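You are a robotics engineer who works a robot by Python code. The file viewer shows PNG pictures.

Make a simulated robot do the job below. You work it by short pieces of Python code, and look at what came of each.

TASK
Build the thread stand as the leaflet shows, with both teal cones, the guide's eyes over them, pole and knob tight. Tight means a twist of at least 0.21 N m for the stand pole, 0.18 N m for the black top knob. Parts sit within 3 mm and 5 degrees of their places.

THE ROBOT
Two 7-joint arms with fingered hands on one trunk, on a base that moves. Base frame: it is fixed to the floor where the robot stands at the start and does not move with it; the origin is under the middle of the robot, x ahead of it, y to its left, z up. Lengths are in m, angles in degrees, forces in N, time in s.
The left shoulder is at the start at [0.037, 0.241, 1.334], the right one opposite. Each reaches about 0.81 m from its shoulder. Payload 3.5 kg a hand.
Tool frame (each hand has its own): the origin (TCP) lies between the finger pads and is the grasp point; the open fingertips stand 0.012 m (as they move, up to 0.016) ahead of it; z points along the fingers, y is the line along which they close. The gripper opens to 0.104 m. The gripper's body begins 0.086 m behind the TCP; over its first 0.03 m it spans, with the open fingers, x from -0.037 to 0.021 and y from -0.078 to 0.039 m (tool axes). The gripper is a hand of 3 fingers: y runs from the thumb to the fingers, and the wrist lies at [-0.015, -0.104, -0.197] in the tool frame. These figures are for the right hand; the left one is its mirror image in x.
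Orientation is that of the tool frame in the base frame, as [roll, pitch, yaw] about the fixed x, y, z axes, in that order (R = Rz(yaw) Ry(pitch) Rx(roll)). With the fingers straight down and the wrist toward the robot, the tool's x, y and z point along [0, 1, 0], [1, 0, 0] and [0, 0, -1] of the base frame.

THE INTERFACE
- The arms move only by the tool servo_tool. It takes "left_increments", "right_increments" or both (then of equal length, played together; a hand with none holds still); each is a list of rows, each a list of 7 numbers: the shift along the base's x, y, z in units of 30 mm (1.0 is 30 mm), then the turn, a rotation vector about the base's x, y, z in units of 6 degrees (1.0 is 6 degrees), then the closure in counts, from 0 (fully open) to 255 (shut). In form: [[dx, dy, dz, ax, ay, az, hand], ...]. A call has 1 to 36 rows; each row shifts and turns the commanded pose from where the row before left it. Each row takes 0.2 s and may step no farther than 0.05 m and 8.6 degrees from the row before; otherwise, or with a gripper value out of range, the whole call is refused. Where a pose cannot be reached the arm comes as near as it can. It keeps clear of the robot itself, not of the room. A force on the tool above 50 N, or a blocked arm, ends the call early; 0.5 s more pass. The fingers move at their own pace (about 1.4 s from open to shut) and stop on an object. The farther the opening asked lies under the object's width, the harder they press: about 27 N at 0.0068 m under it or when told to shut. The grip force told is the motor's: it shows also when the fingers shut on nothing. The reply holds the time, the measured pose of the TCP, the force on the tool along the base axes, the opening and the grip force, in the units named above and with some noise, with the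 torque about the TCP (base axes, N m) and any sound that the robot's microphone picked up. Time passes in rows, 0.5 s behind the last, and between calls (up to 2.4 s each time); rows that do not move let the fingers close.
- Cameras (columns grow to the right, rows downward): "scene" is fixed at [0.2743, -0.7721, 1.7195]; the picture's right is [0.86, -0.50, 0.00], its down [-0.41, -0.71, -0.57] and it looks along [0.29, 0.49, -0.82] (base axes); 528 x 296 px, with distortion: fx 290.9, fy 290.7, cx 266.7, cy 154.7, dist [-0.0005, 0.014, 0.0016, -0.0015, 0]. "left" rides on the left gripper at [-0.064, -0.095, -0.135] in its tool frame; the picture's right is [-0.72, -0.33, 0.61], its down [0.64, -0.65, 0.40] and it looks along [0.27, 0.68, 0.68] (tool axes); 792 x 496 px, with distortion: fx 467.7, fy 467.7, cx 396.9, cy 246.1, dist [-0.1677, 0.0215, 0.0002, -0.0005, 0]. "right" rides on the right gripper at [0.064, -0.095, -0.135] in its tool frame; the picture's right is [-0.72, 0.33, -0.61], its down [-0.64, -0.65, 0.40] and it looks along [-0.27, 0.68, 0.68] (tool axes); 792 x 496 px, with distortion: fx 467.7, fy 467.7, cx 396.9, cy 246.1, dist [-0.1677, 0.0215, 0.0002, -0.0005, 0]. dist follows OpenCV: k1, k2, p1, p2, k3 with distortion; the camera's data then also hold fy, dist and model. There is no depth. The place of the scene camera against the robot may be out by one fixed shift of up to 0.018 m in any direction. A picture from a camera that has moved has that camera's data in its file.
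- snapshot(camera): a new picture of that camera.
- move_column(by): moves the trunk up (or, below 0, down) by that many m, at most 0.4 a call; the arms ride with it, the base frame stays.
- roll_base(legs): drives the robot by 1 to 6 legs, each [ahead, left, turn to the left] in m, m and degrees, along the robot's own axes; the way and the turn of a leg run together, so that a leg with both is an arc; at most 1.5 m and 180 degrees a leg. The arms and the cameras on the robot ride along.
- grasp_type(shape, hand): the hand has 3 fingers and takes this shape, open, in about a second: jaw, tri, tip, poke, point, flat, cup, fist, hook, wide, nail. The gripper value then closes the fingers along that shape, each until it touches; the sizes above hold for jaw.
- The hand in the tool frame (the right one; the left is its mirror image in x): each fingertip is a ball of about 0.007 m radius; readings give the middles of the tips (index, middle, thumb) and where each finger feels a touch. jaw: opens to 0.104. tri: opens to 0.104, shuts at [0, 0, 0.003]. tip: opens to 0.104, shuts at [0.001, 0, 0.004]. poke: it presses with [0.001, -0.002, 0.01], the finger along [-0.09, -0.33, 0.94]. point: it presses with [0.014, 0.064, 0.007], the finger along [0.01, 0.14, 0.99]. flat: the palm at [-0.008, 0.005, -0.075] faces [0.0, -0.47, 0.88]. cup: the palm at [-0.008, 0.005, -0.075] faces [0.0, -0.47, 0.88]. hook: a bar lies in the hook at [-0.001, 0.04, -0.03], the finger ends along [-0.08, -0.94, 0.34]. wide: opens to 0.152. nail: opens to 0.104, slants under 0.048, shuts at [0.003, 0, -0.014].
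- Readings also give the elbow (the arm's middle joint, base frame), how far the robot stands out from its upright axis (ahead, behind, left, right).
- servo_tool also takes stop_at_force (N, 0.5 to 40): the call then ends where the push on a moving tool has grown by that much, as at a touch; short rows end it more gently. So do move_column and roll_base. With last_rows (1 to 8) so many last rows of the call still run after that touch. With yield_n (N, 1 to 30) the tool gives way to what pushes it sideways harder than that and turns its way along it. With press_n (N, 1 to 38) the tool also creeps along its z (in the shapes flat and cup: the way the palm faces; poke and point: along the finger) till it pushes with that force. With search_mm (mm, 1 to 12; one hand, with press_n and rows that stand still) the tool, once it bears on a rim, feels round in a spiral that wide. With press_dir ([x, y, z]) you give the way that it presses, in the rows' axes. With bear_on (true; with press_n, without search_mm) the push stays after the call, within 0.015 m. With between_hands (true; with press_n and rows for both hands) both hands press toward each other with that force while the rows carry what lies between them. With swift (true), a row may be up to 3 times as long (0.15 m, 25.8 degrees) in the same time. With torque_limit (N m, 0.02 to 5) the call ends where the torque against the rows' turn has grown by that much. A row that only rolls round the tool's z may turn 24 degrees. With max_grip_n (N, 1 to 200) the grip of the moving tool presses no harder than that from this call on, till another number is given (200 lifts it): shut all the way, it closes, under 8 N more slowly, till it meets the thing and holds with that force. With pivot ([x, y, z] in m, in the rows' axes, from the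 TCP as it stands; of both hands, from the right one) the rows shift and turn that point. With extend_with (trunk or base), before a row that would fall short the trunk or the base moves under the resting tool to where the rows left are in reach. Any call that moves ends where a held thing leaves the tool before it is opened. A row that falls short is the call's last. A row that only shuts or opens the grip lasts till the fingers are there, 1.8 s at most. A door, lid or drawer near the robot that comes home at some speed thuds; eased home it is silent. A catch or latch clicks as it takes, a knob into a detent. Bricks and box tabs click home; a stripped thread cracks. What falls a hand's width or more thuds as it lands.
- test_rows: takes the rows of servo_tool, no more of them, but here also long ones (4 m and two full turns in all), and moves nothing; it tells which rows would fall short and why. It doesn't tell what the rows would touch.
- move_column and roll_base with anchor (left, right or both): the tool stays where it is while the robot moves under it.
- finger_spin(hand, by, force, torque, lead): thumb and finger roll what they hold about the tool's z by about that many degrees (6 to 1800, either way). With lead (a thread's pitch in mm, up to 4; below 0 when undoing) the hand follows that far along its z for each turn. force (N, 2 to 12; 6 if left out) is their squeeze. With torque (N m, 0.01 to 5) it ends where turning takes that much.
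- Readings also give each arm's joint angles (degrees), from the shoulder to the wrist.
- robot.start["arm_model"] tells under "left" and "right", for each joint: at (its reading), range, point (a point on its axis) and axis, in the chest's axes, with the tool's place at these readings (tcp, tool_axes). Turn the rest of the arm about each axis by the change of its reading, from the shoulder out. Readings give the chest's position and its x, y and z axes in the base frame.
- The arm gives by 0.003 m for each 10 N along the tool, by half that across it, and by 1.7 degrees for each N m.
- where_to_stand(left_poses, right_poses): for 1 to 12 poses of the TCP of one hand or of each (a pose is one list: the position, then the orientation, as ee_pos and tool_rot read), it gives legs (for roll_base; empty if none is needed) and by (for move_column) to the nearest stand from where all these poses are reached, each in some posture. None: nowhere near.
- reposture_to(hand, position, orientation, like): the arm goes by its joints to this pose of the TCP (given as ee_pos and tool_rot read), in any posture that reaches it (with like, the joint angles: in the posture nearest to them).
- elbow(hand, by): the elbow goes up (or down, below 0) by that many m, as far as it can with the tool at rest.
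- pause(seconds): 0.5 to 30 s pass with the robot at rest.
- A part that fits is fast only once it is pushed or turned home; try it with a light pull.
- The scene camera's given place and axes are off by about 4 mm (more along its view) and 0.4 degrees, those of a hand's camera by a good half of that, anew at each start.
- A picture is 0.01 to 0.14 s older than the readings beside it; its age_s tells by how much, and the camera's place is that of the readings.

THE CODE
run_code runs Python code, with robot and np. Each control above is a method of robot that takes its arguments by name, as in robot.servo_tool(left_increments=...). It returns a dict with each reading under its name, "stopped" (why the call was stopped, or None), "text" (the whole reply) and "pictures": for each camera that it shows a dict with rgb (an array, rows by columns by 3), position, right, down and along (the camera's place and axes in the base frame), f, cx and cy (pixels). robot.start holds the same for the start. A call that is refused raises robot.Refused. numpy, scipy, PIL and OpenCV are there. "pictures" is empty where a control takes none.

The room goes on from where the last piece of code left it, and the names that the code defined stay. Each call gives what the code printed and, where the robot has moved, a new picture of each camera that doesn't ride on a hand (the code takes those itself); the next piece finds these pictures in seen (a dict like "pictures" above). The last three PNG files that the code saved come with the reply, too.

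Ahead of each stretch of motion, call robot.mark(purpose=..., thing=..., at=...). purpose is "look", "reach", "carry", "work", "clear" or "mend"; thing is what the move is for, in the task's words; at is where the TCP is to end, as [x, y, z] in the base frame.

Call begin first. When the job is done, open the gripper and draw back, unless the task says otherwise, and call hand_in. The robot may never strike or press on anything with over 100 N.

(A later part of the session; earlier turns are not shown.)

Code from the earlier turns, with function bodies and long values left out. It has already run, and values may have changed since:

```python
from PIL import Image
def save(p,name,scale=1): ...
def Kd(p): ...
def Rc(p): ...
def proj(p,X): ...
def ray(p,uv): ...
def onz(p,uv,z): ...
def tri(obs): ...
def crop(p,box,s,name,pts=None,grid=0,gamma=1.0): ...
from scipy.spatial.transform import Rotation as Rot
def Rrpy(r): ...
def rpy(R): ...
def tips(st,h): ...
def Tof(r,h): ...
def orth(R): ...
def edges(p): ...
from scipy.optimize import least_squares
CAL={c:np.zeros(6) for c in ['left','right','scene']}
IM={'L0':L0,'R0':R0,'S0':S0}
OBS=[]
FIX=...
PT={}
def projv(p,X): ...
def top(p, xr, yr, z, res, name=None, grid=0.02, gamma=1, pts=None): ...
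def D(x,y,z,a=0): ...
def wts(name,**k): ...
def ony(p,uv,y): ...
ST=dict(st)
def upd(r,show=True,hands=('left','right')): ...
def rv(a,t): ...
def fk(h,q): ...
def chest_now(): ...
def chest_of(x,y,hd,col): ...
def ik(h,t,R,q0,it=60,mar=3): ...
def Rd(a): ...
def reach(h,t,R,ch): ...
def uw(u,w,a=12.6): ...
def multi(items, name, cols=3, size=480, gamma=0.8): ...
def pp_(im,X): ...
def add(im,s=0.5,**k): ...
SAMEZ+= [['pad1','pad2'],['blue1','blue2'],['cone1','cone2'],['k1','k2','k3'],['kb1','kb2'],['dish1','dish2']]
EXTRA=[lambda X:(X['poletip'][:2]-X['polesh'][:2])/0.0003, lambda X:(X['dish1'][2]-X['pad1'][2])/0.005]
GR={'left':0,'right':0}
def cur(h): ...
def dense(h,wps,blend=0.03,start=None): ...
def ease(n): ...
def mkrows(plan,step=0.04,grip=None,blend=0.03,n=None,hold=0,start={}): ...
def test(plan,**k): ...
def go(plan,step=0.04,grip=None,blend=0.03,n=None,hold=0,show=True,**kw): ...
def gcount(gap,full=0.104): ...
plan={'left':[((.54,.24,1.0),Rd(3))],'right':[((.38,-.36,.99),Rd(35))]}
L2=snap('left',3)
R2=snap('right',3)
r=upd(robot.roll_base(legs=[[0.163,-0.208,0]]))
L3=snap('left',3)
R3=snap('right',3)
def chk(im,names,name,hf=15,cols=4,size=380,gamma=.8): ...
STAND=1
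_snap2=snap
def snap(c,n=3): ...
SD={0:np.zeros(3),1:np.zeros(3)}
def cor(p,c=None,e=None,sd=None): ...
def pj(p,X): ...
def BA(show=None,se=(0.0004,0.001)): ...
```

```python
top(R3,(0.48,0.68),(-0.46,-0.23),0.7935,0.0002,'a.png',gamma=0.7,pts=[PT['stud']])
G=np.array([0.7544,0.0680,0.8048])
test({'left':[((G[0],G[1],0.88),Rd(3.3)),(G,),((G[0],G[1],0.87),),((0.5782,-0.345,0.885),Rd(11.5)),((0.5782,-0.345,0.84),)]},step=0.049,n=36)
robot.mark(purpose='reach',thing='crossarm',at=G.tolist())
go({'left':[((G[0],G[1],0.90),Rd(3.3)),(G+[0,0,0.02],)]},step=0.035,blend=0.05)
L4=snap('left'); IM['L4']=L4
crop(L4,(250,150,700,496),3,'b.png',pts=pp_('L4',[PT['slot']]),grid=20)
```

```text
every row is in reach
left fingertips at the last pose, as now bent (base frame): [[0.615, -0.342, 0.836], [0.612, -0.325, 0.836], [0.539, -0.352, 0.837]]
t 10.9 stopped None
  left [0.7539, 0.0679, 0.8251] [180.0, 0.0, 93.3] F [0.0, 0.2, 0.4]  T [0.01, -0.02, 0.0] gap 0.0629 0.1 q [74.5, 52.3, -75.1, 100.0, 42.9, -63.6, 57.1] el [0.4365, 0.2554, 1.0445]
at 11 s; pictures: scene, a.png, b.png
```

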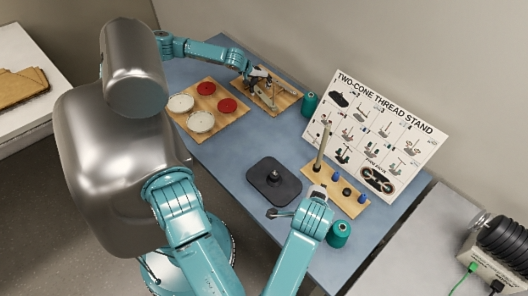

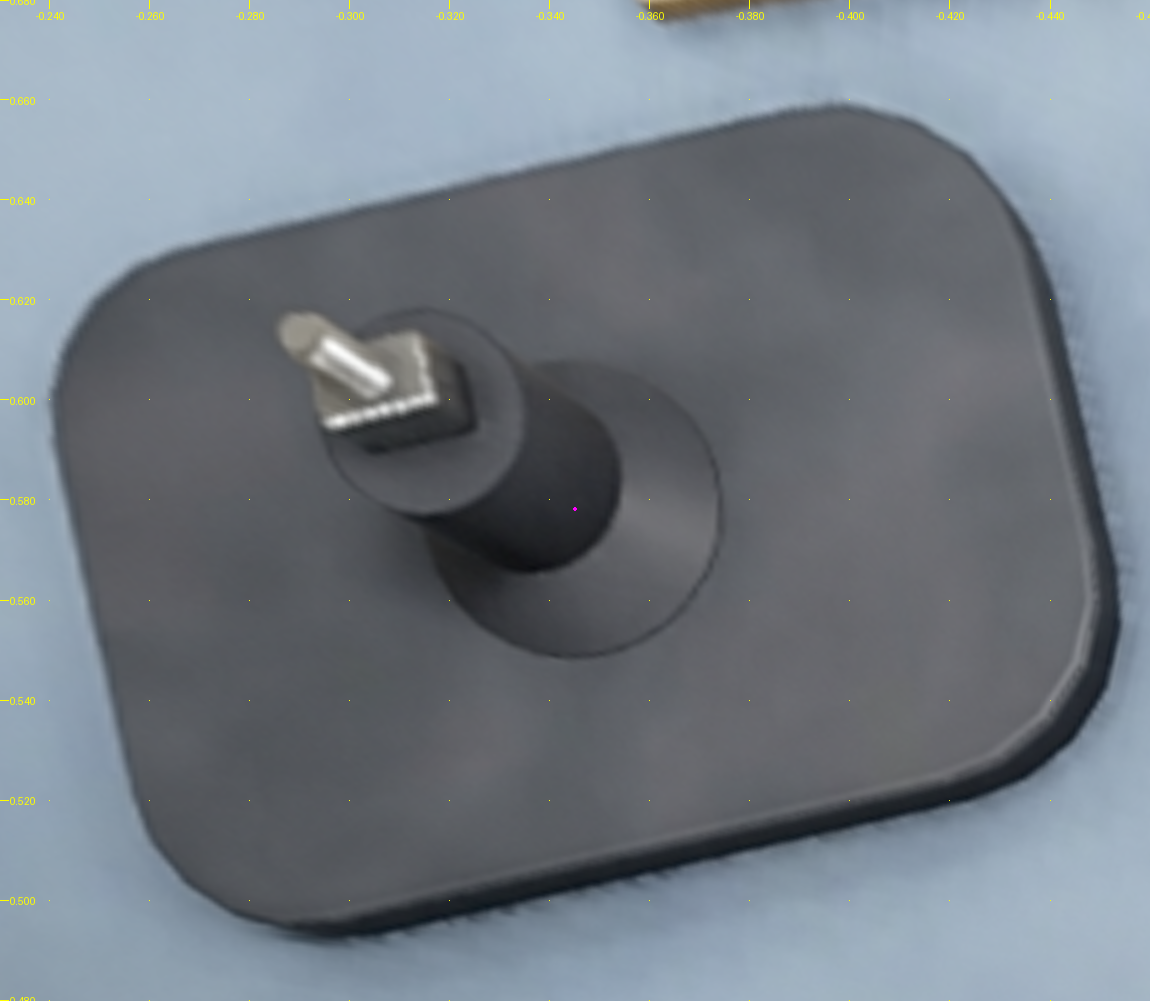

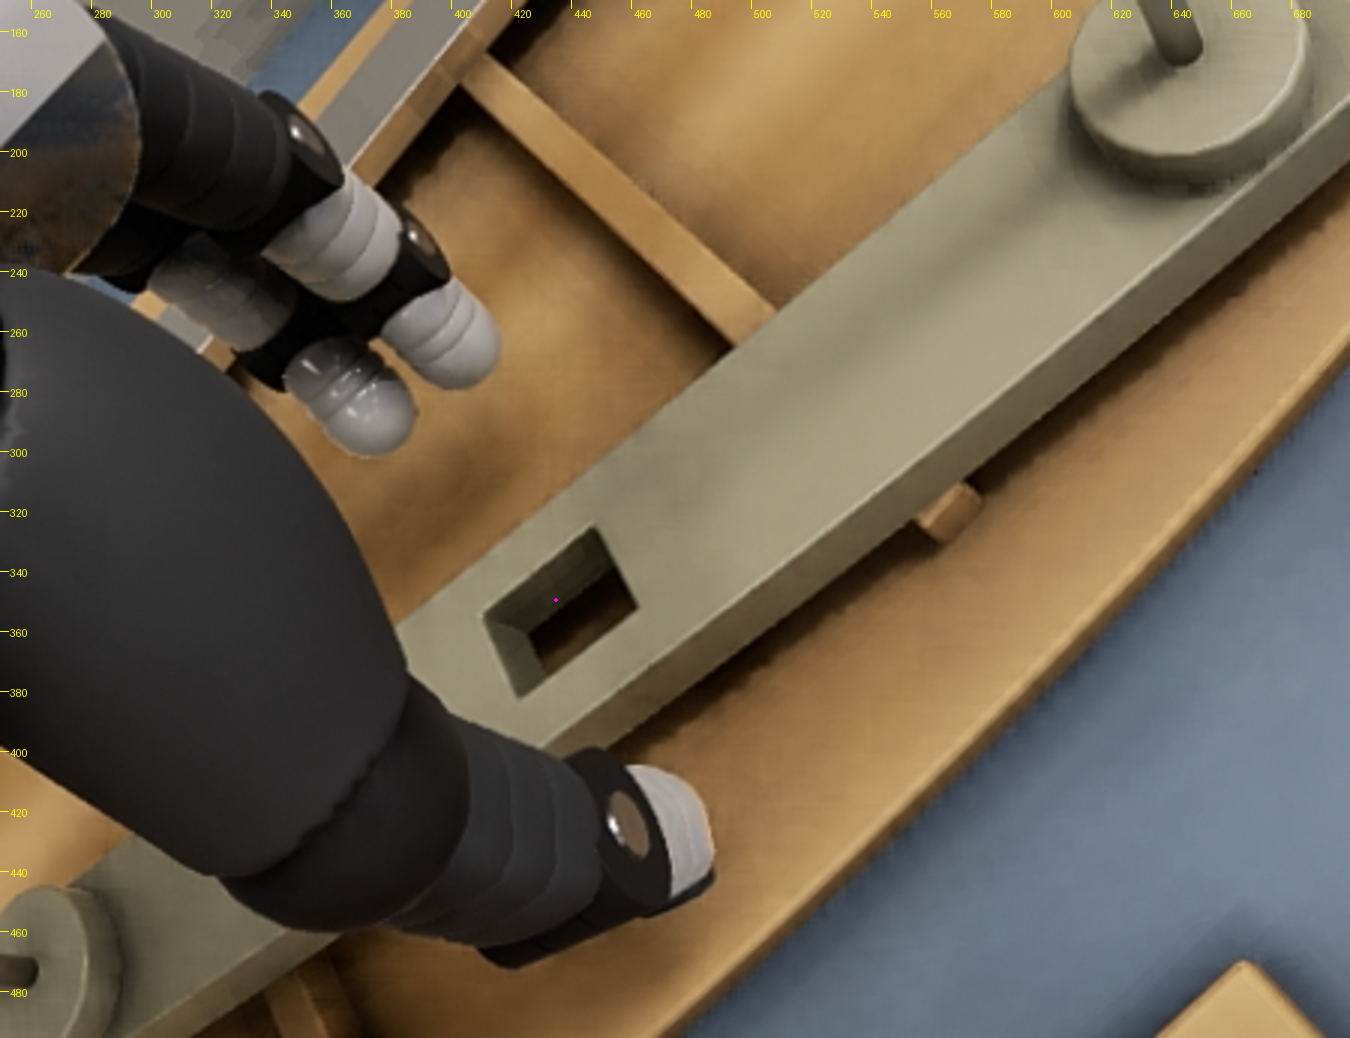

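```python
add('L4',slot=(435.3,353.2),B=(663.8,468.7))
FIX.append((tips(ST,'left')[0],'L4',(401.5,263.5),1.5)); FIX.append((tips(ST,'left')[1],'L4',(373.3,286.2),1.5))
BA(show=['slot','B','stud','A','k1'])
print(onz(cor(L4),[(447.5,324.2),(462.2,351.8),(422.5,382.5),(410.5,354.8)],PT['slot'][2]))
print(pp_('L4',tips(ST,'left')))
```

```text
left [-1.6446 -2.121  -3.1135] [ 0.0789 -0.034  -0.1178]
right [ 0.9758 -0.1354  2.5455] [ 0.0952 -0.2363  0.0047]
scene [ 9.9436  2.6605 -5.9999] [ 0.159  -0.5239 -0.1256]
stands {0: (array([0.7, 0.1]), np.float64(-0.02))}
{'L0': ([-0.1, -0.0, -0.1], [-0.01, 0.02, -0.01]), 'L1': ([0.0, 0.0, 0.6], [-0.01, -0.08, 0.02]), 'L2': ([-0.1, 0.1, -0.2], [0.02, 0.03, -0.0]), 'L3': ([-0.6, 0.1, -0.2], [0.01, 0.08, 0.01]), 'L4': ([0.5, -0.2, -0.1], [-0.01, -0.03, -0.0]), 'R0': ([0.0, -0.5, 0.0], [-0.06, -0.01, -0.07]), 'R1': ([0.1, 0.4, 0.0], [0.04, 0.0, 0.03]), 'R3': ([-0.1, 0.1, -0.0], [0.0, 0.01, 0.02])}
A [ 0.7405 -0.0722  0.7853] sd [1.2 0.8 1.4] [('L0', [-0.1, 0.1]), ('R0', [0.4, -0.2]), ('S0', [-0.0, 0.1]), ('L1', [-0.0, 0.1]), ('L2', [0.1, 0.1]), ('L3', [0.0, -0.0])]
B [0.6784 0.0187 0.7855] sd [1.1 0.8 1.4] [('L0', [-0.2, 0.0]), ('R0', [0.2, 0.1]), ('S0', [-0.2, 0.1]), ('L1', [-0.2, 0.2]), ('L2', [0.3, 0.2]), ('L3', [0.2, 0.3]), ('L4', [-0.1, -0.3])]
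k1 [ 0.5698 -0.3364  0.8441] sd [1.1 0.7 1.2] [('R1', [0.2, -0.3]), ('R0', [-0.2, -0.2]), ('R3', [-0.2, 0.5])]
slot [0.7533 0.0696 0.8078] sd [1.3 0.9 1.5] [('L0', [-0.1, 0.2]), ('S0', [-0.0, 0.1]), ('L1', [-0.1, -0.2]), ('L2', [-0.3, -0.1]), ('L3', [0.1, 0.0]), ('L4', [0.1, 0.1])]
stud [ 0.5777 -0.3444  0.8585] sd [1.1 0.7 1.2] [('R0', [0.2, 0.8]), ('S0', [-0.0, -0.3]), ('R1', [-0.2, 0.2]), ('R3', [0.3, -0.4])]
cost 47.750275646201736 148
[[0.7613 0.0596 0.8078]
 [0.7469 0.0586 0.8078]
 [0.7455 0.0799 0.8078]
 [0.7595 0.0807 0.8078]]
[[396.6726 265.4289]
 [371.0247 288.881 ]
 [459.5584 431.5578]]
at 11 s; pictures: none, as the robot has not moved
```

```python
FIX[:]=[(a,b,c,3.0 if b!='S0' else d) for a,b,c,d in FIX]
G=np.array([0.7536,0.0690,0.8052])
robot.mark(purpose='reach',thing='crossarm',at=G.tolist())
go({'left':[(G,Rd(3.3))]},n=3,grip={'left':gcount(0.045)})
def grip(h,c,n=1,show=True,**kw):
    GR[h]=c
    return upd(robot.servo_tool(**{h+'_increments':[[0,0,0,0,0,0,float(c)]]*n},**kw),show,(h,))
r=grip('left',255,max_grip_n=25)
print(r['text'])
L5=snap('left'); IM['L5']=L5
crop(L5,(250,150,700,496),3,'b.png',pts=pp_('L5',np.r_[[PT['slot']],tips(ST,'left')]),grid=20)
```

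```text
t 11.9 stopped None
  left [0.7525, 0.0689, 0.8057] [180.0, 0.0, 93.3] F [-1.4, 0.1, 0.4]  T [-0.03, 0.0, -0.02] gap 0.0451 0.1 q [72.5, 51.8, -75.5, 98.7, 40.9, -61.6, 57.8] el [0.435, 0.253, 1.0382]
t 13.6 stopped None
  ! left_touch: [[-0.0066, 0.013, 0.0044], [0.0097, 0.0136, 0.0027], [-0.0003, -0.017, 0.0036]]
  left [0.7533, 0.0691, 0.8064] [179.9, 0.1, 93.4] F [-0.4, 1.0, 0.7] [0.39, 0.07, -0.13] T [-0.02, 0.01, 0.05] gap 0.0224 25.6 q [72.5, 51.9, -75.5, 98.6, 40.9, -61.6, 57.8] el [0.435, 0.253, 1.0382]
t: 13.6
left_ee_pos: [0.7533, 0.0691, 0.8064]
left_tool_rot: [179.9, 0.1, 93.4]
left_contact_force: [-0.4, 1.0, 0.7]
left_mean force: [0.39, 0.07, -0.13]
left_ft_torque: [-0.02, 0.01, 0.05]
left_finger_gap: 0.0224
left_grasp_force: 25.6
left_shape: jaw
left_fingertips: [[-0.0073, 0.0174, 0.0044], [0.0102, 0.0175, 0.0036], [0.0003, -0.0208, 0.0035]]
left_touch: [[-0.0066, 0.013, 0.0044], [0.0097, 0.0136, 0.0027], [-0.0003, -0.017, 0.0036]]
left_joint angles: [72.5, 51.9, -75.5, 98.6, 40.9, -61.6, 57.8]
left_elbow: [0.435, 0.253, 1.0382]
right_ee_pos: [0.5449, -0.5681, 0.9879]
right_tool_rot: [-179.9, 0.0, 125.4]
right_contact_force: [0.5, 0.3, 0.4]
right_mean force: [-0.22, 0.2, -0.18]
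right_ft_torque: [-0.01, 0.04, 0.02]
right_finger_gap: 0.1034
right_grasp_force: 0.0
right_shape: jaw
right_fingertips: [[0.0059, 0.0572, 0.003], [-0.011, 0.0586, 0.0041], [-0.0004, -0.059, 0.002]]
right_joint angles: [3.0, 65.6, 37.1, 130.8, 90.9, -89.8, -3.5]
right_elbow: [0.2599, -0.733, 1.0225]
left joints allow a turn about the tool's z of: [110.0, -130.0]
trunk travel left (down, up): [-0.231, 0.523]
robot x, y, heading: [0.1615, -0.2111, 0.6]
stands out: [0.649, 0.24, 0.531, 0.595]
chest position: [0.23, -0.2084, 1.1348]
chest axes: [[0.9817, 0.0079, -0.1902], [-0.008, 1.0, 0.0], [0.1902, 0.0015, 0.9817]]
at 14 s; pictures: scene, b.png
```

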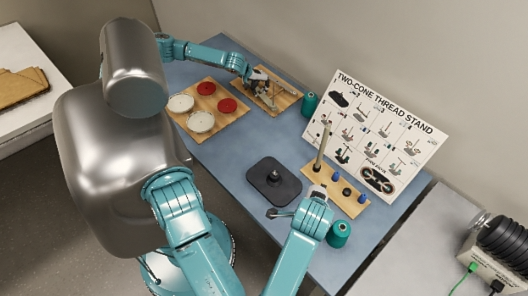

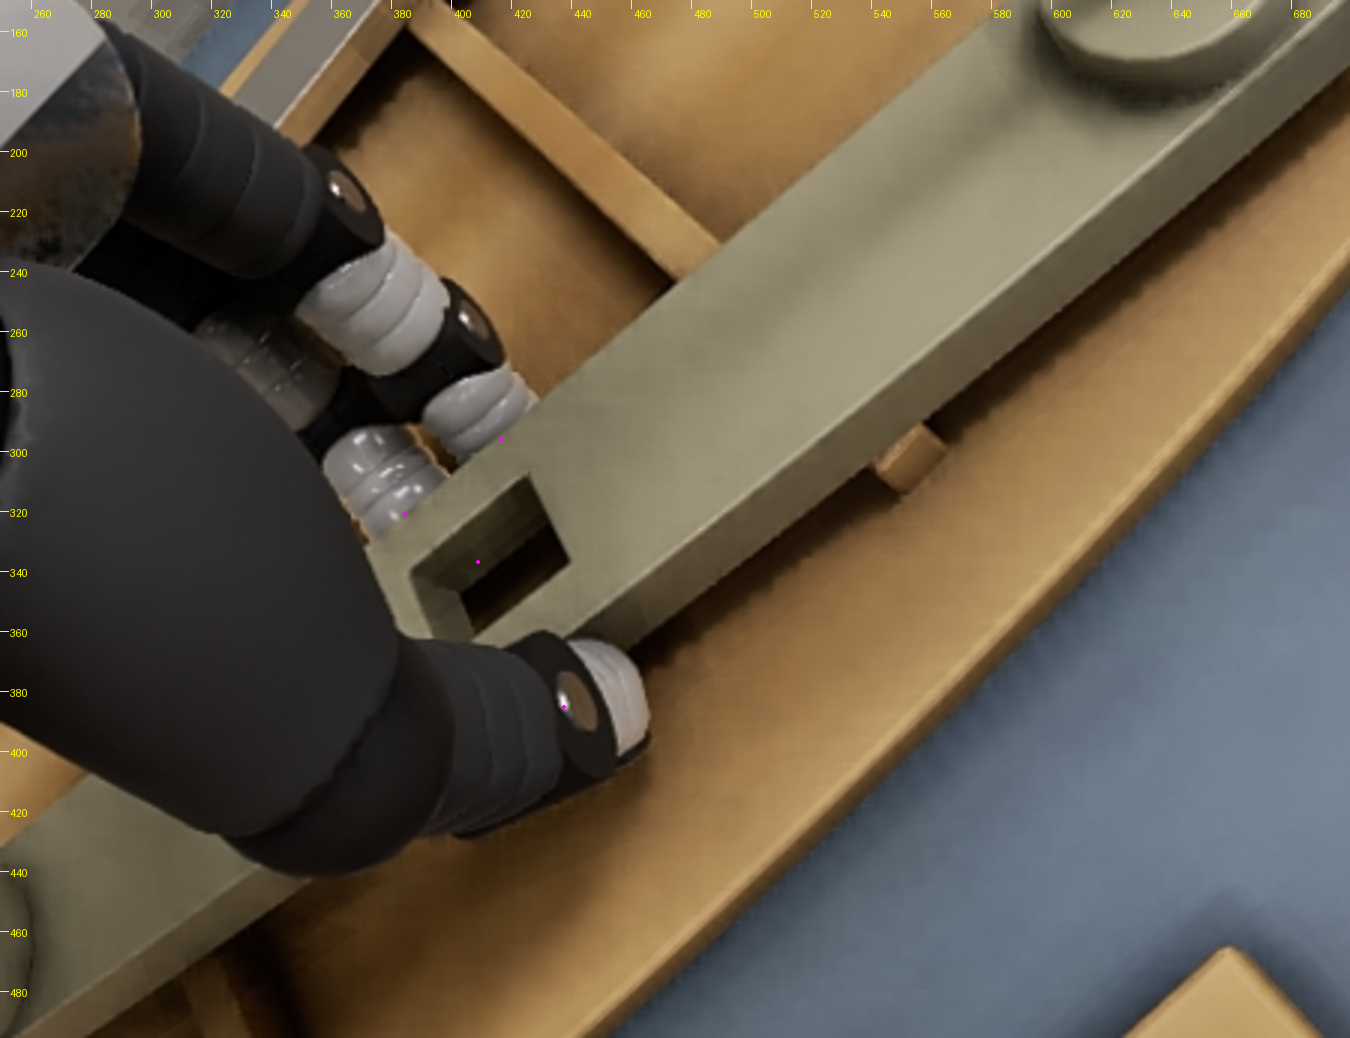

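```python
c=onz(cor(L5),[(425.5,307.5),(439.8,337.2),(386.2,339.5)],PT['slot'][2]); print(c)
t,R=cur('left'); sl=R.T@((c[1]+c[2])/2-t); print('slot in tool',sl)
Rt=Rd(12.8); 
tgt=np.array([PT['stud'][0],PT['stud'][1],0.8585+0.010+0.010])-Rt@sl; print(tgt)
robot.mark(purpose='carry',thing='crossarm',at=[float(tgt[0]),float(tgt[1]),0.842])
go({'left':[(t+[0,0,0.025],)]},n=3,show=False)
t,R=cur('left')
go({'left':[(t+[-0.01,-0.01,0.06],),(tgt+[0.012,0.04,0.025],Rt),(tgt,Rt)]},step=0.035,blend=0.05,hold=2)
L6=snap('left'); R6=snap('right'); IM.update(L6=L6,R6=R6)
t,R=cur('left'); S_=t+R@sl; print(S_, ST.get('left_touch'))
crop(L6,(250,150,700,496),3,'a.png',pts=pp_('L6',[S_,PT['stud'],PT['k1'],PT['k2']]),grid=20)
crop(R6,(40,0,400,270),4,'b.png',pts=pp_('R6',[S_,PT['stud'],PT['k1'],PT['k2']]),grid=20)
```

```text
[[0.7596 0.0586 0.8078]
 [0.7453 0.0579 0.8078]
 [0.7584 0.0794 0.8078]]
slot in tool [-0.0004 -0.0014 -0.0014]
[ 0.579  -0.3437  0.8771]
t 18.7 stopped None
  ! left_touch: [[-0.0063, 0.0145, 0.004], [0.0098, 0.0133, 0.0042], [-0.0028, -0.0165, 0.0032]]
  left [0.5799, -0.3428, 0.8767] [179.8, -0.1, 102.9] F [0.1, -0.2, -3.0] [-0.07, -0.3, -2.68] T [0.03, -0.01, -0.02] gap 0.0218 25.0 q [91.4, -16.3, -94.2, 90.4, 47.9, -106.2, 115.1] el [0.5245, -0.0796, 1.0867]
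[ 0.5786 -0.3435  0.8781] [[-0.0063, 0.0145, 0.004], [0.0098, 0.0133, 0.0042], [-0.0028, -0.0165, 0.0032]]
at 19 s; pictures: scene, a.png, b.png
```

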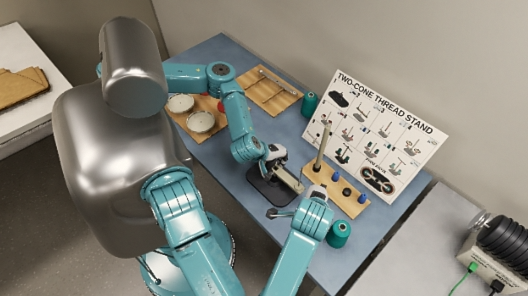

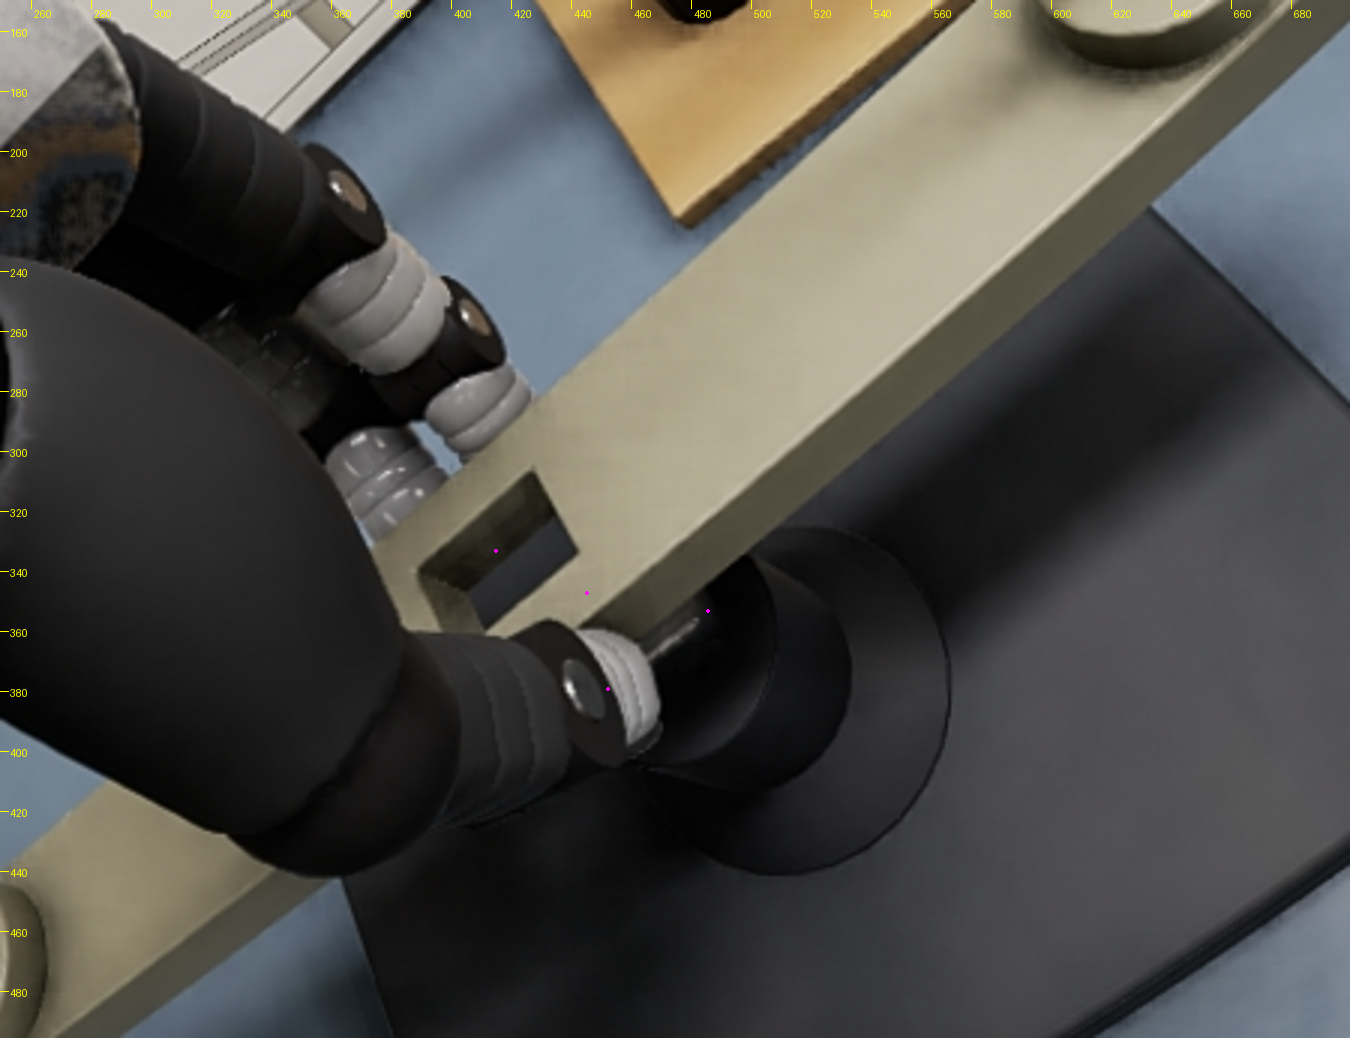

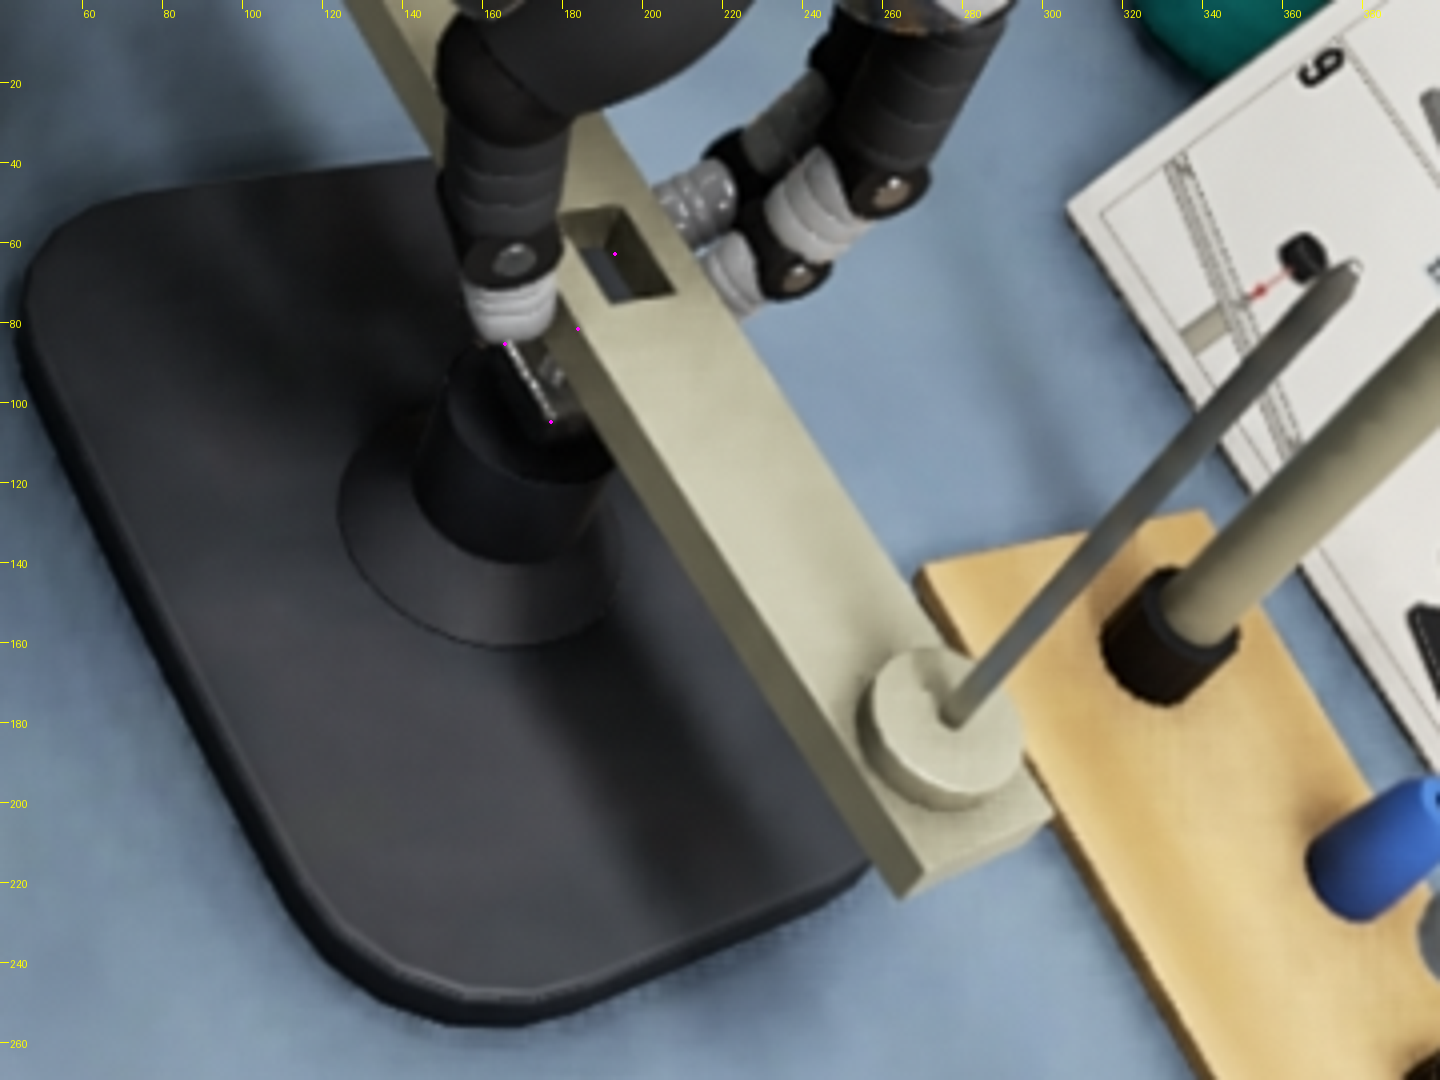

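```python
add('L6',C2=(475.2,221.8),s1=(427.2,305.5),s2=(442.8,333.2),s3=(389.2,340.2))
add('R6',C2=(269.8,141.2),C1=(340,126.8),k2=(177.7,105),LL=(305.8,50.3),s1=(208.5,72.75),s2=(192.75,75.75),s3=(194.5,50.75))
BA(show=['s1','s2','s3','stud','k1','k2','k3','C2'])
sc=(PT['s2']+PT['s3'])/2; print(sc)
a=top(L6,(0.53,0.65),(-0.49,-0.21),sc[2],0.0002,None,pts=[sc,PT['stud']]); b=top(R6,(0.53,0.65),(-0.49,-0.21),sc[2],0.0002,None,pts=[sc,PT['stud']])
im=Image.new('RGB',(a.width,a.height*2)); im.paste(a,(0,0)); im.paste(b,(0,a.height)); im.save('a.png')
a=top(L6,(0.53,0.63),(-0.40,-0.29),0.794,0.00015,None,pts=[PT['stud']],gamma=.6); b=top(R6,(0.53,0.63),(-0.40,-0.29),0.794,0.00015,None,pts=[PT['stud']],gamma=.6)
im=Image.new('RGB',(a.width*2,a.height)); im.paste(a,(0,0)); im.paste(b,(a.width,0)); im.save('b.png')
crop(L6,(0,0,792,496),1.8,'c.png',grid=50)
```

```text
left [-1.4336 -2.4861 -3.316 ] [ 0.136  -0.0499 -0.1713]
right [ 0.1892 -0.5505  1.7639] [ 0.0888 -0.2379 -0.0545]
scene [ 9.1312  2.5103 -4.0692] [ 0.1448 -0.5312 -0.172 ]
stands {0: (array([1.1, 0.1]), np.float64(-0.04))}
{'L0': ([-0.0, 0.0, -0.1], [0.0, 0.01, -0.01]), 'L1': ([0.1, 0.2, 0.7], [0.01, -0.09, 0.03]), 'L2': ([-0.1, 0.0, -0.1], [0.01, 0.02, -0.01]), 'L3': ([-0.6, 0.1, -0.2], [0.01, 0.08, 0.01]), 'L4': ([0.4, -0.1, -0.0], [-0.01, -0.02, -0.0]), 'L6': ([0.2, -0.3, -0.0], [-0.03, 0.0, -0.03]), 'R0': ([0.0, -0.6, -0.1], [-0.08, 0.0, -0.09]), 'R1': ([0.0, 0.3, -0.0], [0.04, -0.0, 0.03]), 'R3': ([-0.0, 0.2, 0.0], [0.02, -0.0, 0.03]), 'R6': ([-0.2, 0.1, -0.0], [0.01, 0.01, 0.01])}
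C2 [ 0.685  -0.3498  0.7859] sd [1.1 0.9 1.3] [('L0', [-0.6, 1.2]), ('R0', [0.7, -0.6]), ('S0', [-0.4, 0.1]), ('L1', [0.2, -0.4]), ('R3', [-0.0, 0.0]), ('L6', [0.4, 0.1]), ('R6', [0.1, -0.4])]
k1 [ 0.569  -0.3356  0.8448] sd [1.  0.8 1.2] [('R1', [0.2, -0.3]), ('R0', [-0.2, -0.1]), ('R3', [-0.2, 0.5])]
k2 [ 0.5735 -0.3538  0.8447] sd [1.  0.8 1.2] [('R1', [0.0, 0.3]), ('R0', [-0.0, -0.3]), ('R3', [-0.1, 0.0]), ('R6', [0.1, -0.2])]
k3 [ 0.5809 -0.3331  0.8447] sd [1.4 0.9 1.3] [('R1', [-0.2, -0.4]), ('R0', [0.4, 0.6])]
s1 [ 0.5838 -0.3551  0.8833] sd [1.9 1.9 2.7] [('L6', [0.1, 0.1]), ('R6', [0.2, -0.1])]
s2 [ 0.571  -0.3585  0.883 ] sd [1.7 1.9 2.8] [('L6', [-0.1, -0.2]), ('R6', [-0.3, 0.1])]
s3 [ 0.5778 -0.3362  0.884 ] sd [2.3 2.8 3.5] [('L6', [-0.1, -0.1]), ('R6', [-0.3, 0.1])]
stud [ 0.5769 -0.3436  0.8592] sd [1.  0.8 1.2] [('R0', [0.1, 0.8]), ('S0', [-0.1, -0.3]), ('R1', [-0.2, 0.2]), ('R3', [0.3, -0.4])]
cost 44.807739919624346 161
[ 0.5744 -0.3474  0.8835]
at 19 s; pictures: a.png, b.png, c.png
```

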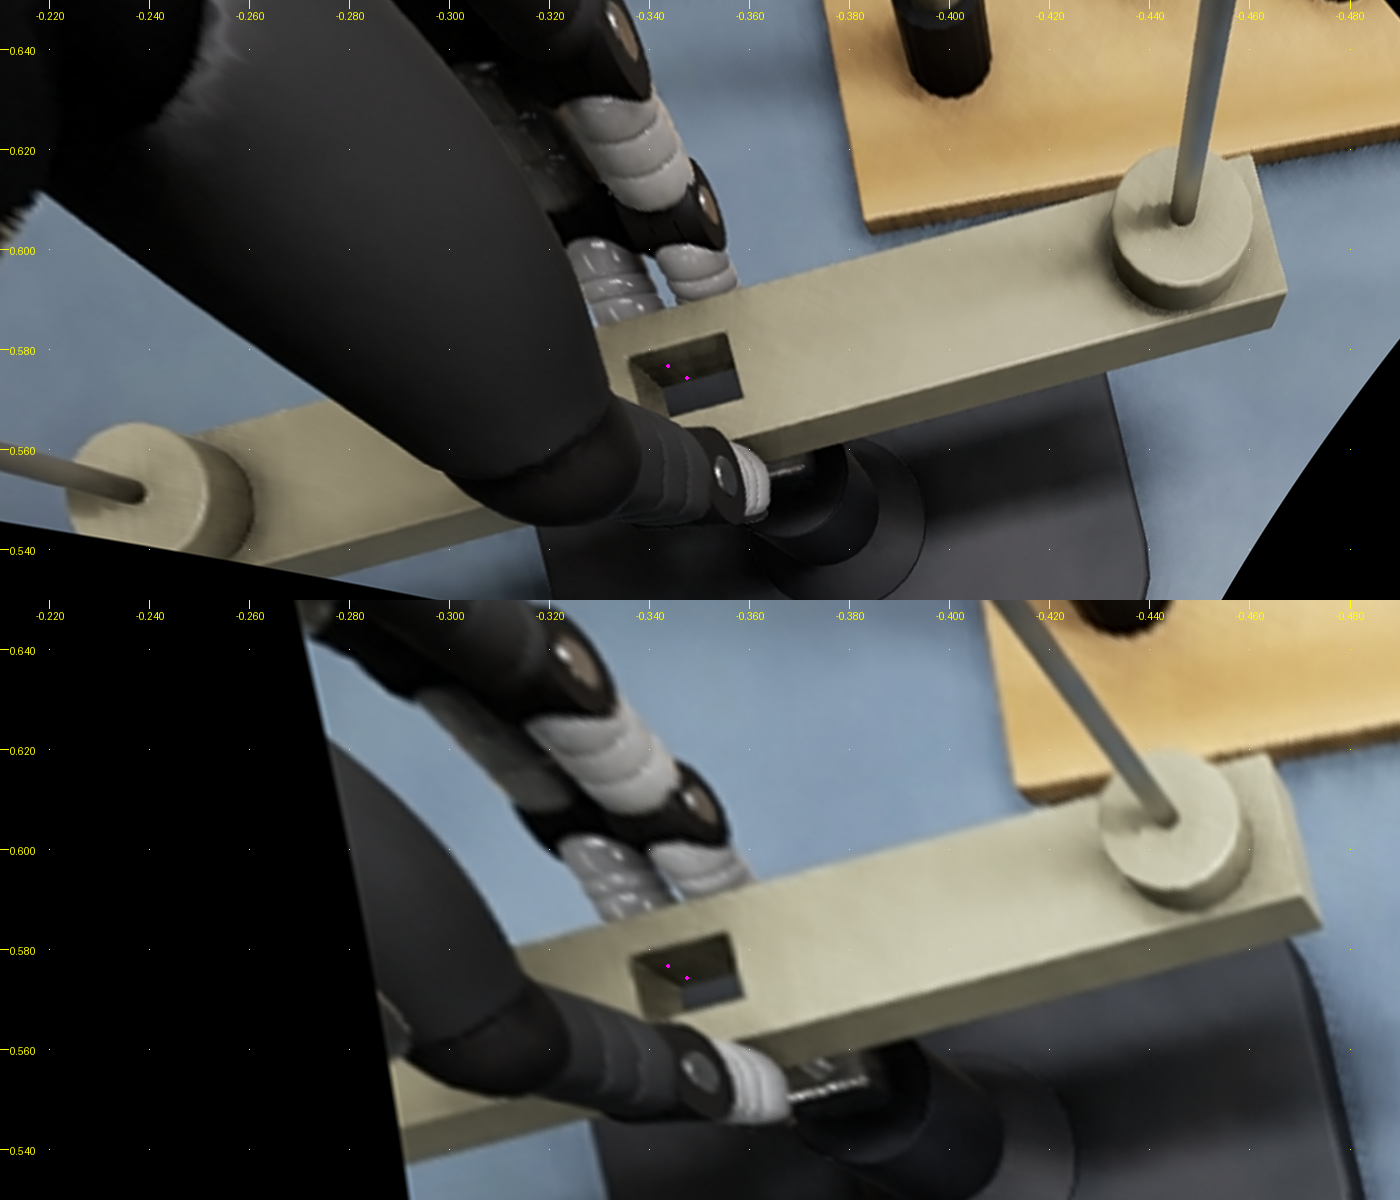

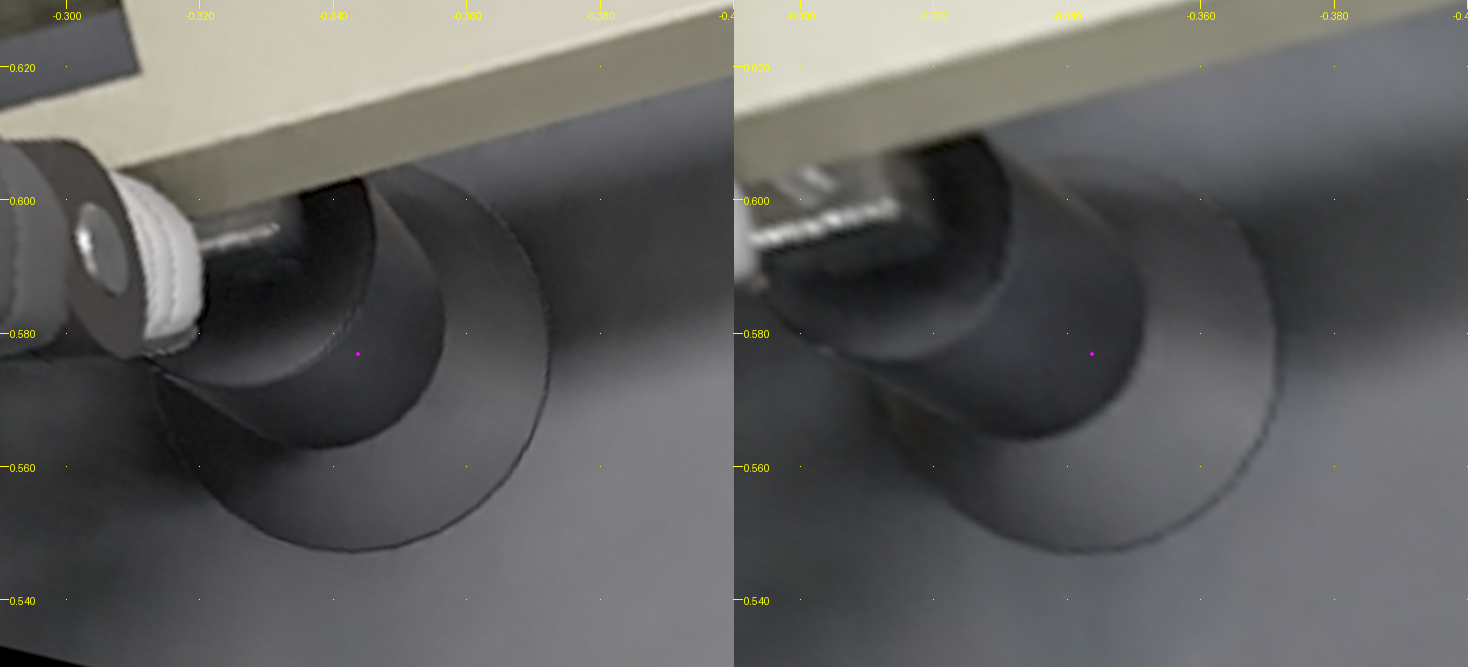

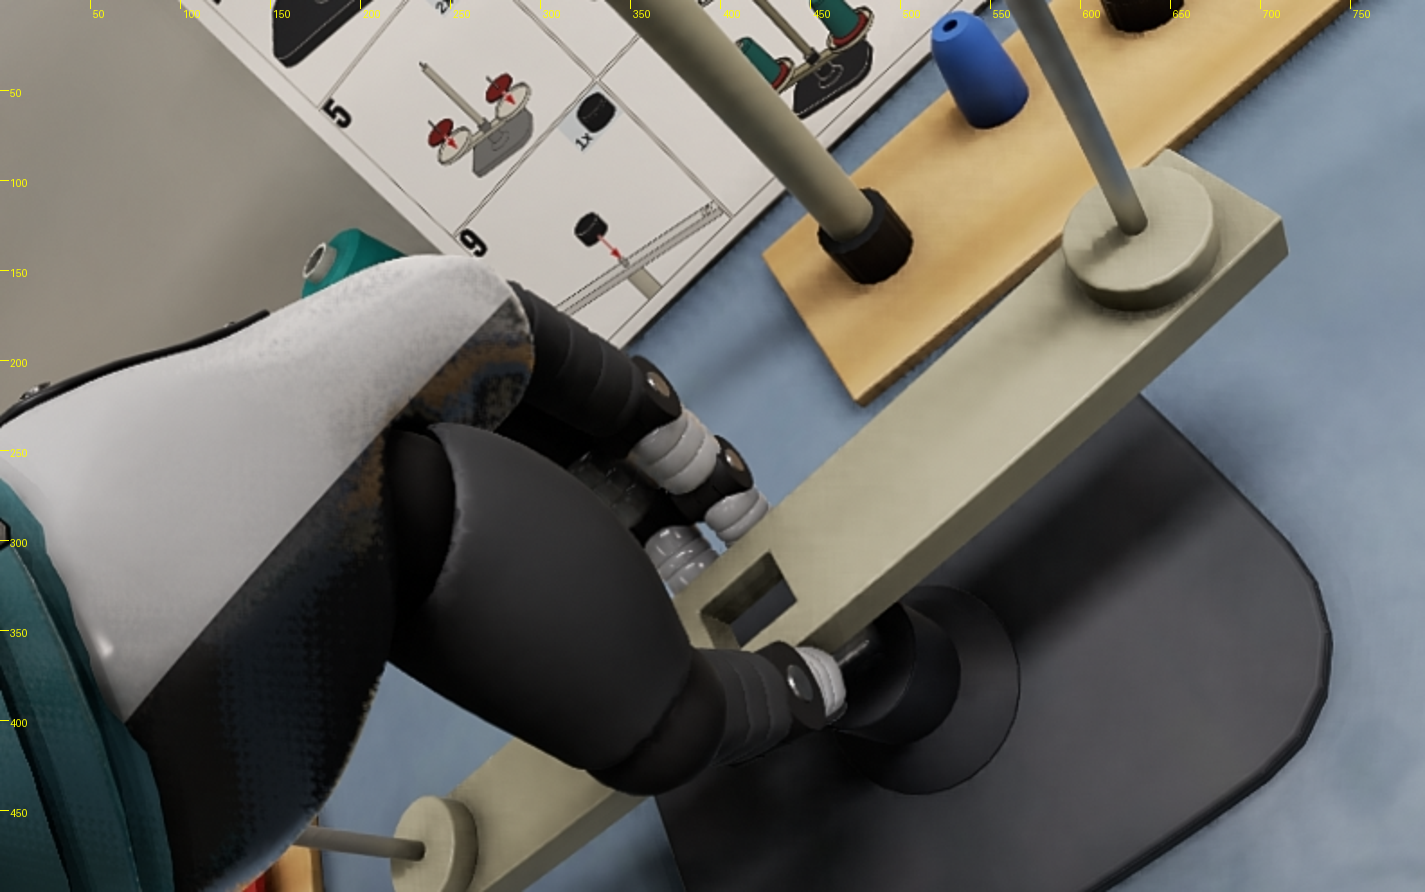

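```python
def fitpose(obs,t0,R0_,sig=(0.01,0.2)):
    # obs: (image, model point, uv)
    Q={id(o[0]):cor(o[0]) for o in obs}
    def res(x):
        R=Rot.from_rotvec(x[3:]).as_matrix()@R0_
        return np.concatenate([(pj(Q[id(p)],t0+x[:3]+R@np.array(m))-uv)/0.6 for p,m,uv in obs]+[x[:3]/sig[0],x[3:]/sig[1]])
    s=least_squares(res,np.zeros(6),x_scale=.001)
    R=Rot.from_rotvec(s.x[3:]).as_matrix()@R0_
    print('pose',t0+s.x[:3],rpy(R),'res',np.round(s.fun[:-6]*.6,1))
    return t0+s.x[:3],R
Rz=lambda a:Rot.from_euler('z',a,degrees=True).as_matrix()
ob=[(L6,(.0072,-.0106,0),(427.2,305.5)),(L6,(-.0072,-.0106,0),(442.8,333.2)),(L6,(.0072,.0106,0),(389.2,340.2)),
(L6,(-.015,-.125,0),(711.2,119.5)),(L6,(.015,-.125,0),(648.4,82.8)),(L6,(0,-.105,.006),(628.4,124.5)),(L6,(0,.105,.006),(230.6,471.7)),
(R6,(.0072,-.0106,0),(208.5,72.75)),(R6,(-.0072,-.0106,0),(192.75,75.75)),(R6,(.0072,.0106,0),(194.5,50.75)),
(R6,(-.015,-.125,0),(270.5,217.7)),(R6,(.015,-.125,0),(302.7,202.7)),(R6,(0,-.105,.006),(277.7,179.5)),(R6,(0,-.105,.119),(378.7,65.3))]
tc,Rcr=fitpose(ob,S_,Rz(12.8)); fitpose(ob[:7],S_,Rz(12.8)); fitpose(ob[7:],S_,Rz(12.8))
print(PT['stud'],cur('left')[0])
```

```text
pose [ 0.5768 -0.3441  0.8802] [ 0.0471  1.5814 14.779 ] res [-1.9 -0.  -2.3  0.7 -3.2 -0.5  1.2 -0.5 -0.8 -1.7  2.3  3.6  4.4  1.1  1.   0.3 -0.3 -0.   0.6 -0.2  1.8 -0.9  1.3 -0.4 -1.2  0.6  1.6  2.3]
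pose [ 0.5769 -0.3448  0.8804] [ 1.0982  4.6531 15.5421] res [-0.2 -0.9 -1.4 -1.2 -1.9 -1.2  0.1 -2.1 -0.6  1.   2.3  2.8  1.8  1.7]
pose [ 0.5762 -0.3445  0.8807] [-0.4067  1.3505 14.2492] res [ 0.6  0.3 -0.9 -0.1  0.4 -0.2  0.8 -0.7  0.9 -0.  -2.   0.7  0.1  0.1]
[ 0.5769 -0.3436  0.8592] [ 0.5799 -0.3428  0.8767]
at 19 s; pictures: none, as the robot has not moved
```

```python
t,R=cur('left')
dR=Rz(12.8)@Rrpy([0,1.3,14.6]).T
slot_now=np.array([0.5766,-0.3444,0.8805])
def carry_to(h,p_now,p_new,dR=np.eye(3)):
    t,R=cur(h); return (np.array(p_new)+dR@(t-np.array(p_now)),dR@R)
w=carry_to('left',slot_now,[0.5769,-0.3436,0.8585],dR); print(w[0],rpy(w[1]))
go({'left':[w]},n=5,hold=2,stop_at_force=4)
L7=snap('left'); R7=snap('right'); IM.update(L7=L7,R7=R7)
a=top(L7,(0.55,0.605),(-0.375,-0.315),0.8585,0.00008,None,pts=[PT['stud']],gamma=.6,grid=.01); b=top(R7,(0.55,0.605),(-0.375,-0.315),0.8585,0.00008,None,pts=[PT['stud']],gamma=.6,grid=.01)
im=Image.new('RGB',(a.width*2,a.height)); im.paste(a,(0,0)); im.paste(b,(a.width,0)); im.save('b.png')
```

```text
[ 0.5803 -0.3421  0.8548] [178.5006  -0.1385 101.1027]
t 20.4 stopped None
  ! left_touch: [[-0.0068, 0.0138, 0.004], [0.01, 0.0132, 0.0032], [-0.001, -0.0162, 0.0026]]
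  left [0.5801, -0.3426, 0.8557] [178.9, 0.1, 100.9] F [0.5, -0.6, -2.6] [-0.11, 0.01, -2.68] T [0.01, -0.02, 0.02] gap 0.0213 25.2 q [87.7, -15.4, -95.4, 91.2, 42.7, -105.4, 113.5] el [0.5258, -0.0693, 1.065]
at 20 s; pictures: scene, b.png
```

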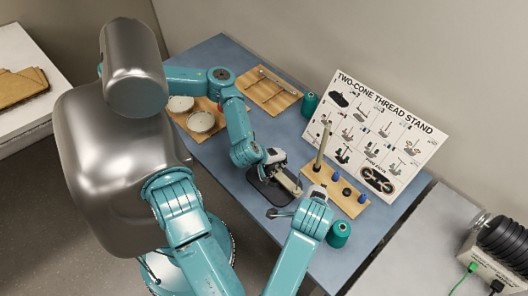

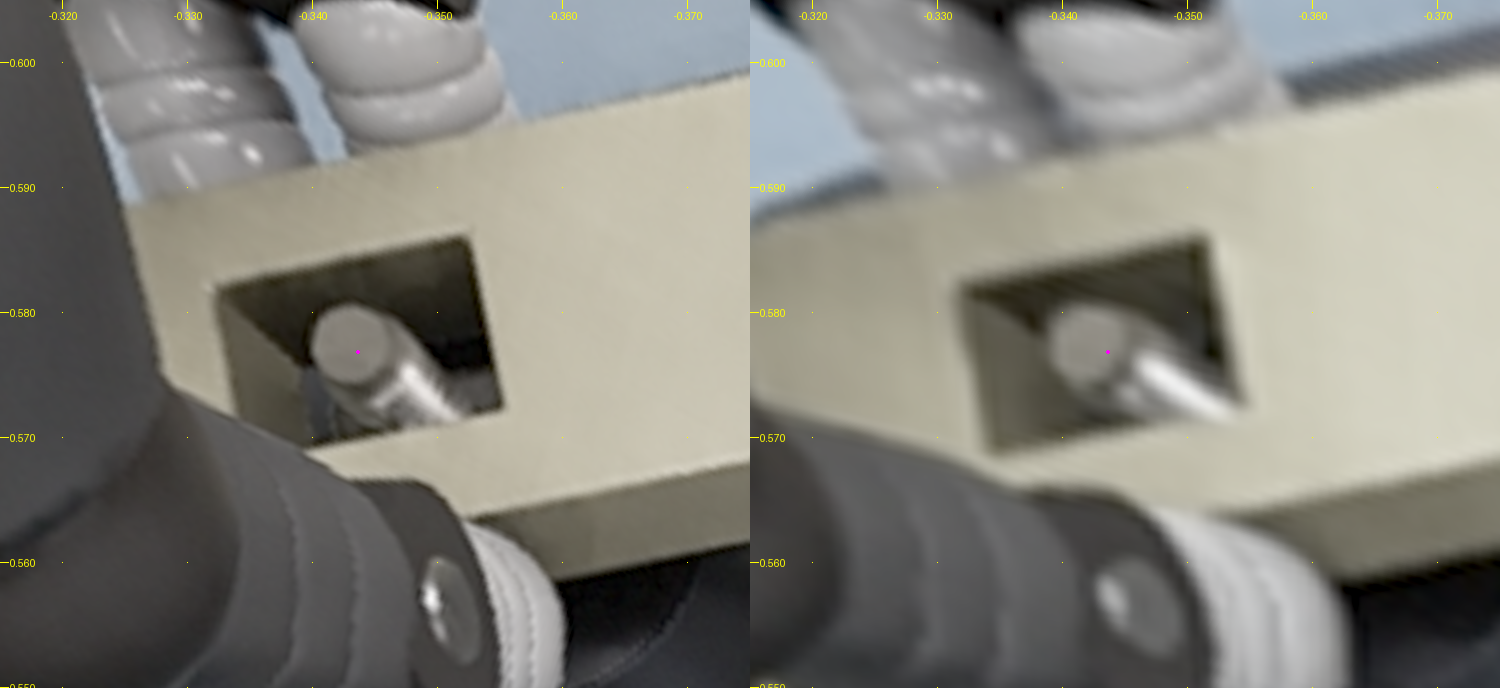

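```python
w=carry_to('left',[0.5772,-0.3438,0.8585],[0.5772,-0.3432,0.8420],Rz(0.7))
t,R=cur('left')
go({'left':[(np.r_[w[0][:2],t[2]-0.002],w[1]),w]},n=7,blend=0,hold=2,stop_at_force=6)
L8=snap('left'); R8=snap('right'); IM.update(L8=L8,R8=R8)
a=top(L8,(0.55,0.605),(-0.375,-0.315),0.8447,0.00008,None,pts=[PT['stud']],gamma=.6,grid=.01); b=top(R8,(0.55,0.605),(-0.375,-0.315),0.8447,0.00008,None,pts=[PT['stud']],gamma=.6,grid=.01)
im=Image.new('RGB',(a.width*2,a.height)); im.paste(a,(0,0)); im.paste(b,(a.width,0)); im.save('b.png')
```

```text
t 22.4 stopped stopped in row 8 (left hand): the force on the tool changed by as much as was asked; the commanded pose now lies on the row's line, as far along as the tool got
  ! left_touch: [[-0.0069, 0.0128, 0.004], [0.0101, 0.013, 0.0042], [-0.0011, -0.0166, 0.0029]]
  left [0.5786, -0.3416, 0.8437] [179.0, 0.1, 101.7] F [-0.5, -0.1, -1.2]  T [0.01, 0.04, 0.0] gap 0.0213 25.5 q [84.7, -15.6, -95.6, 89.9, 39.9, -105.6, 113.2] el [0.5207, -0.0762, 1.0511]
at 22 s; pictures: scene, b.png
```

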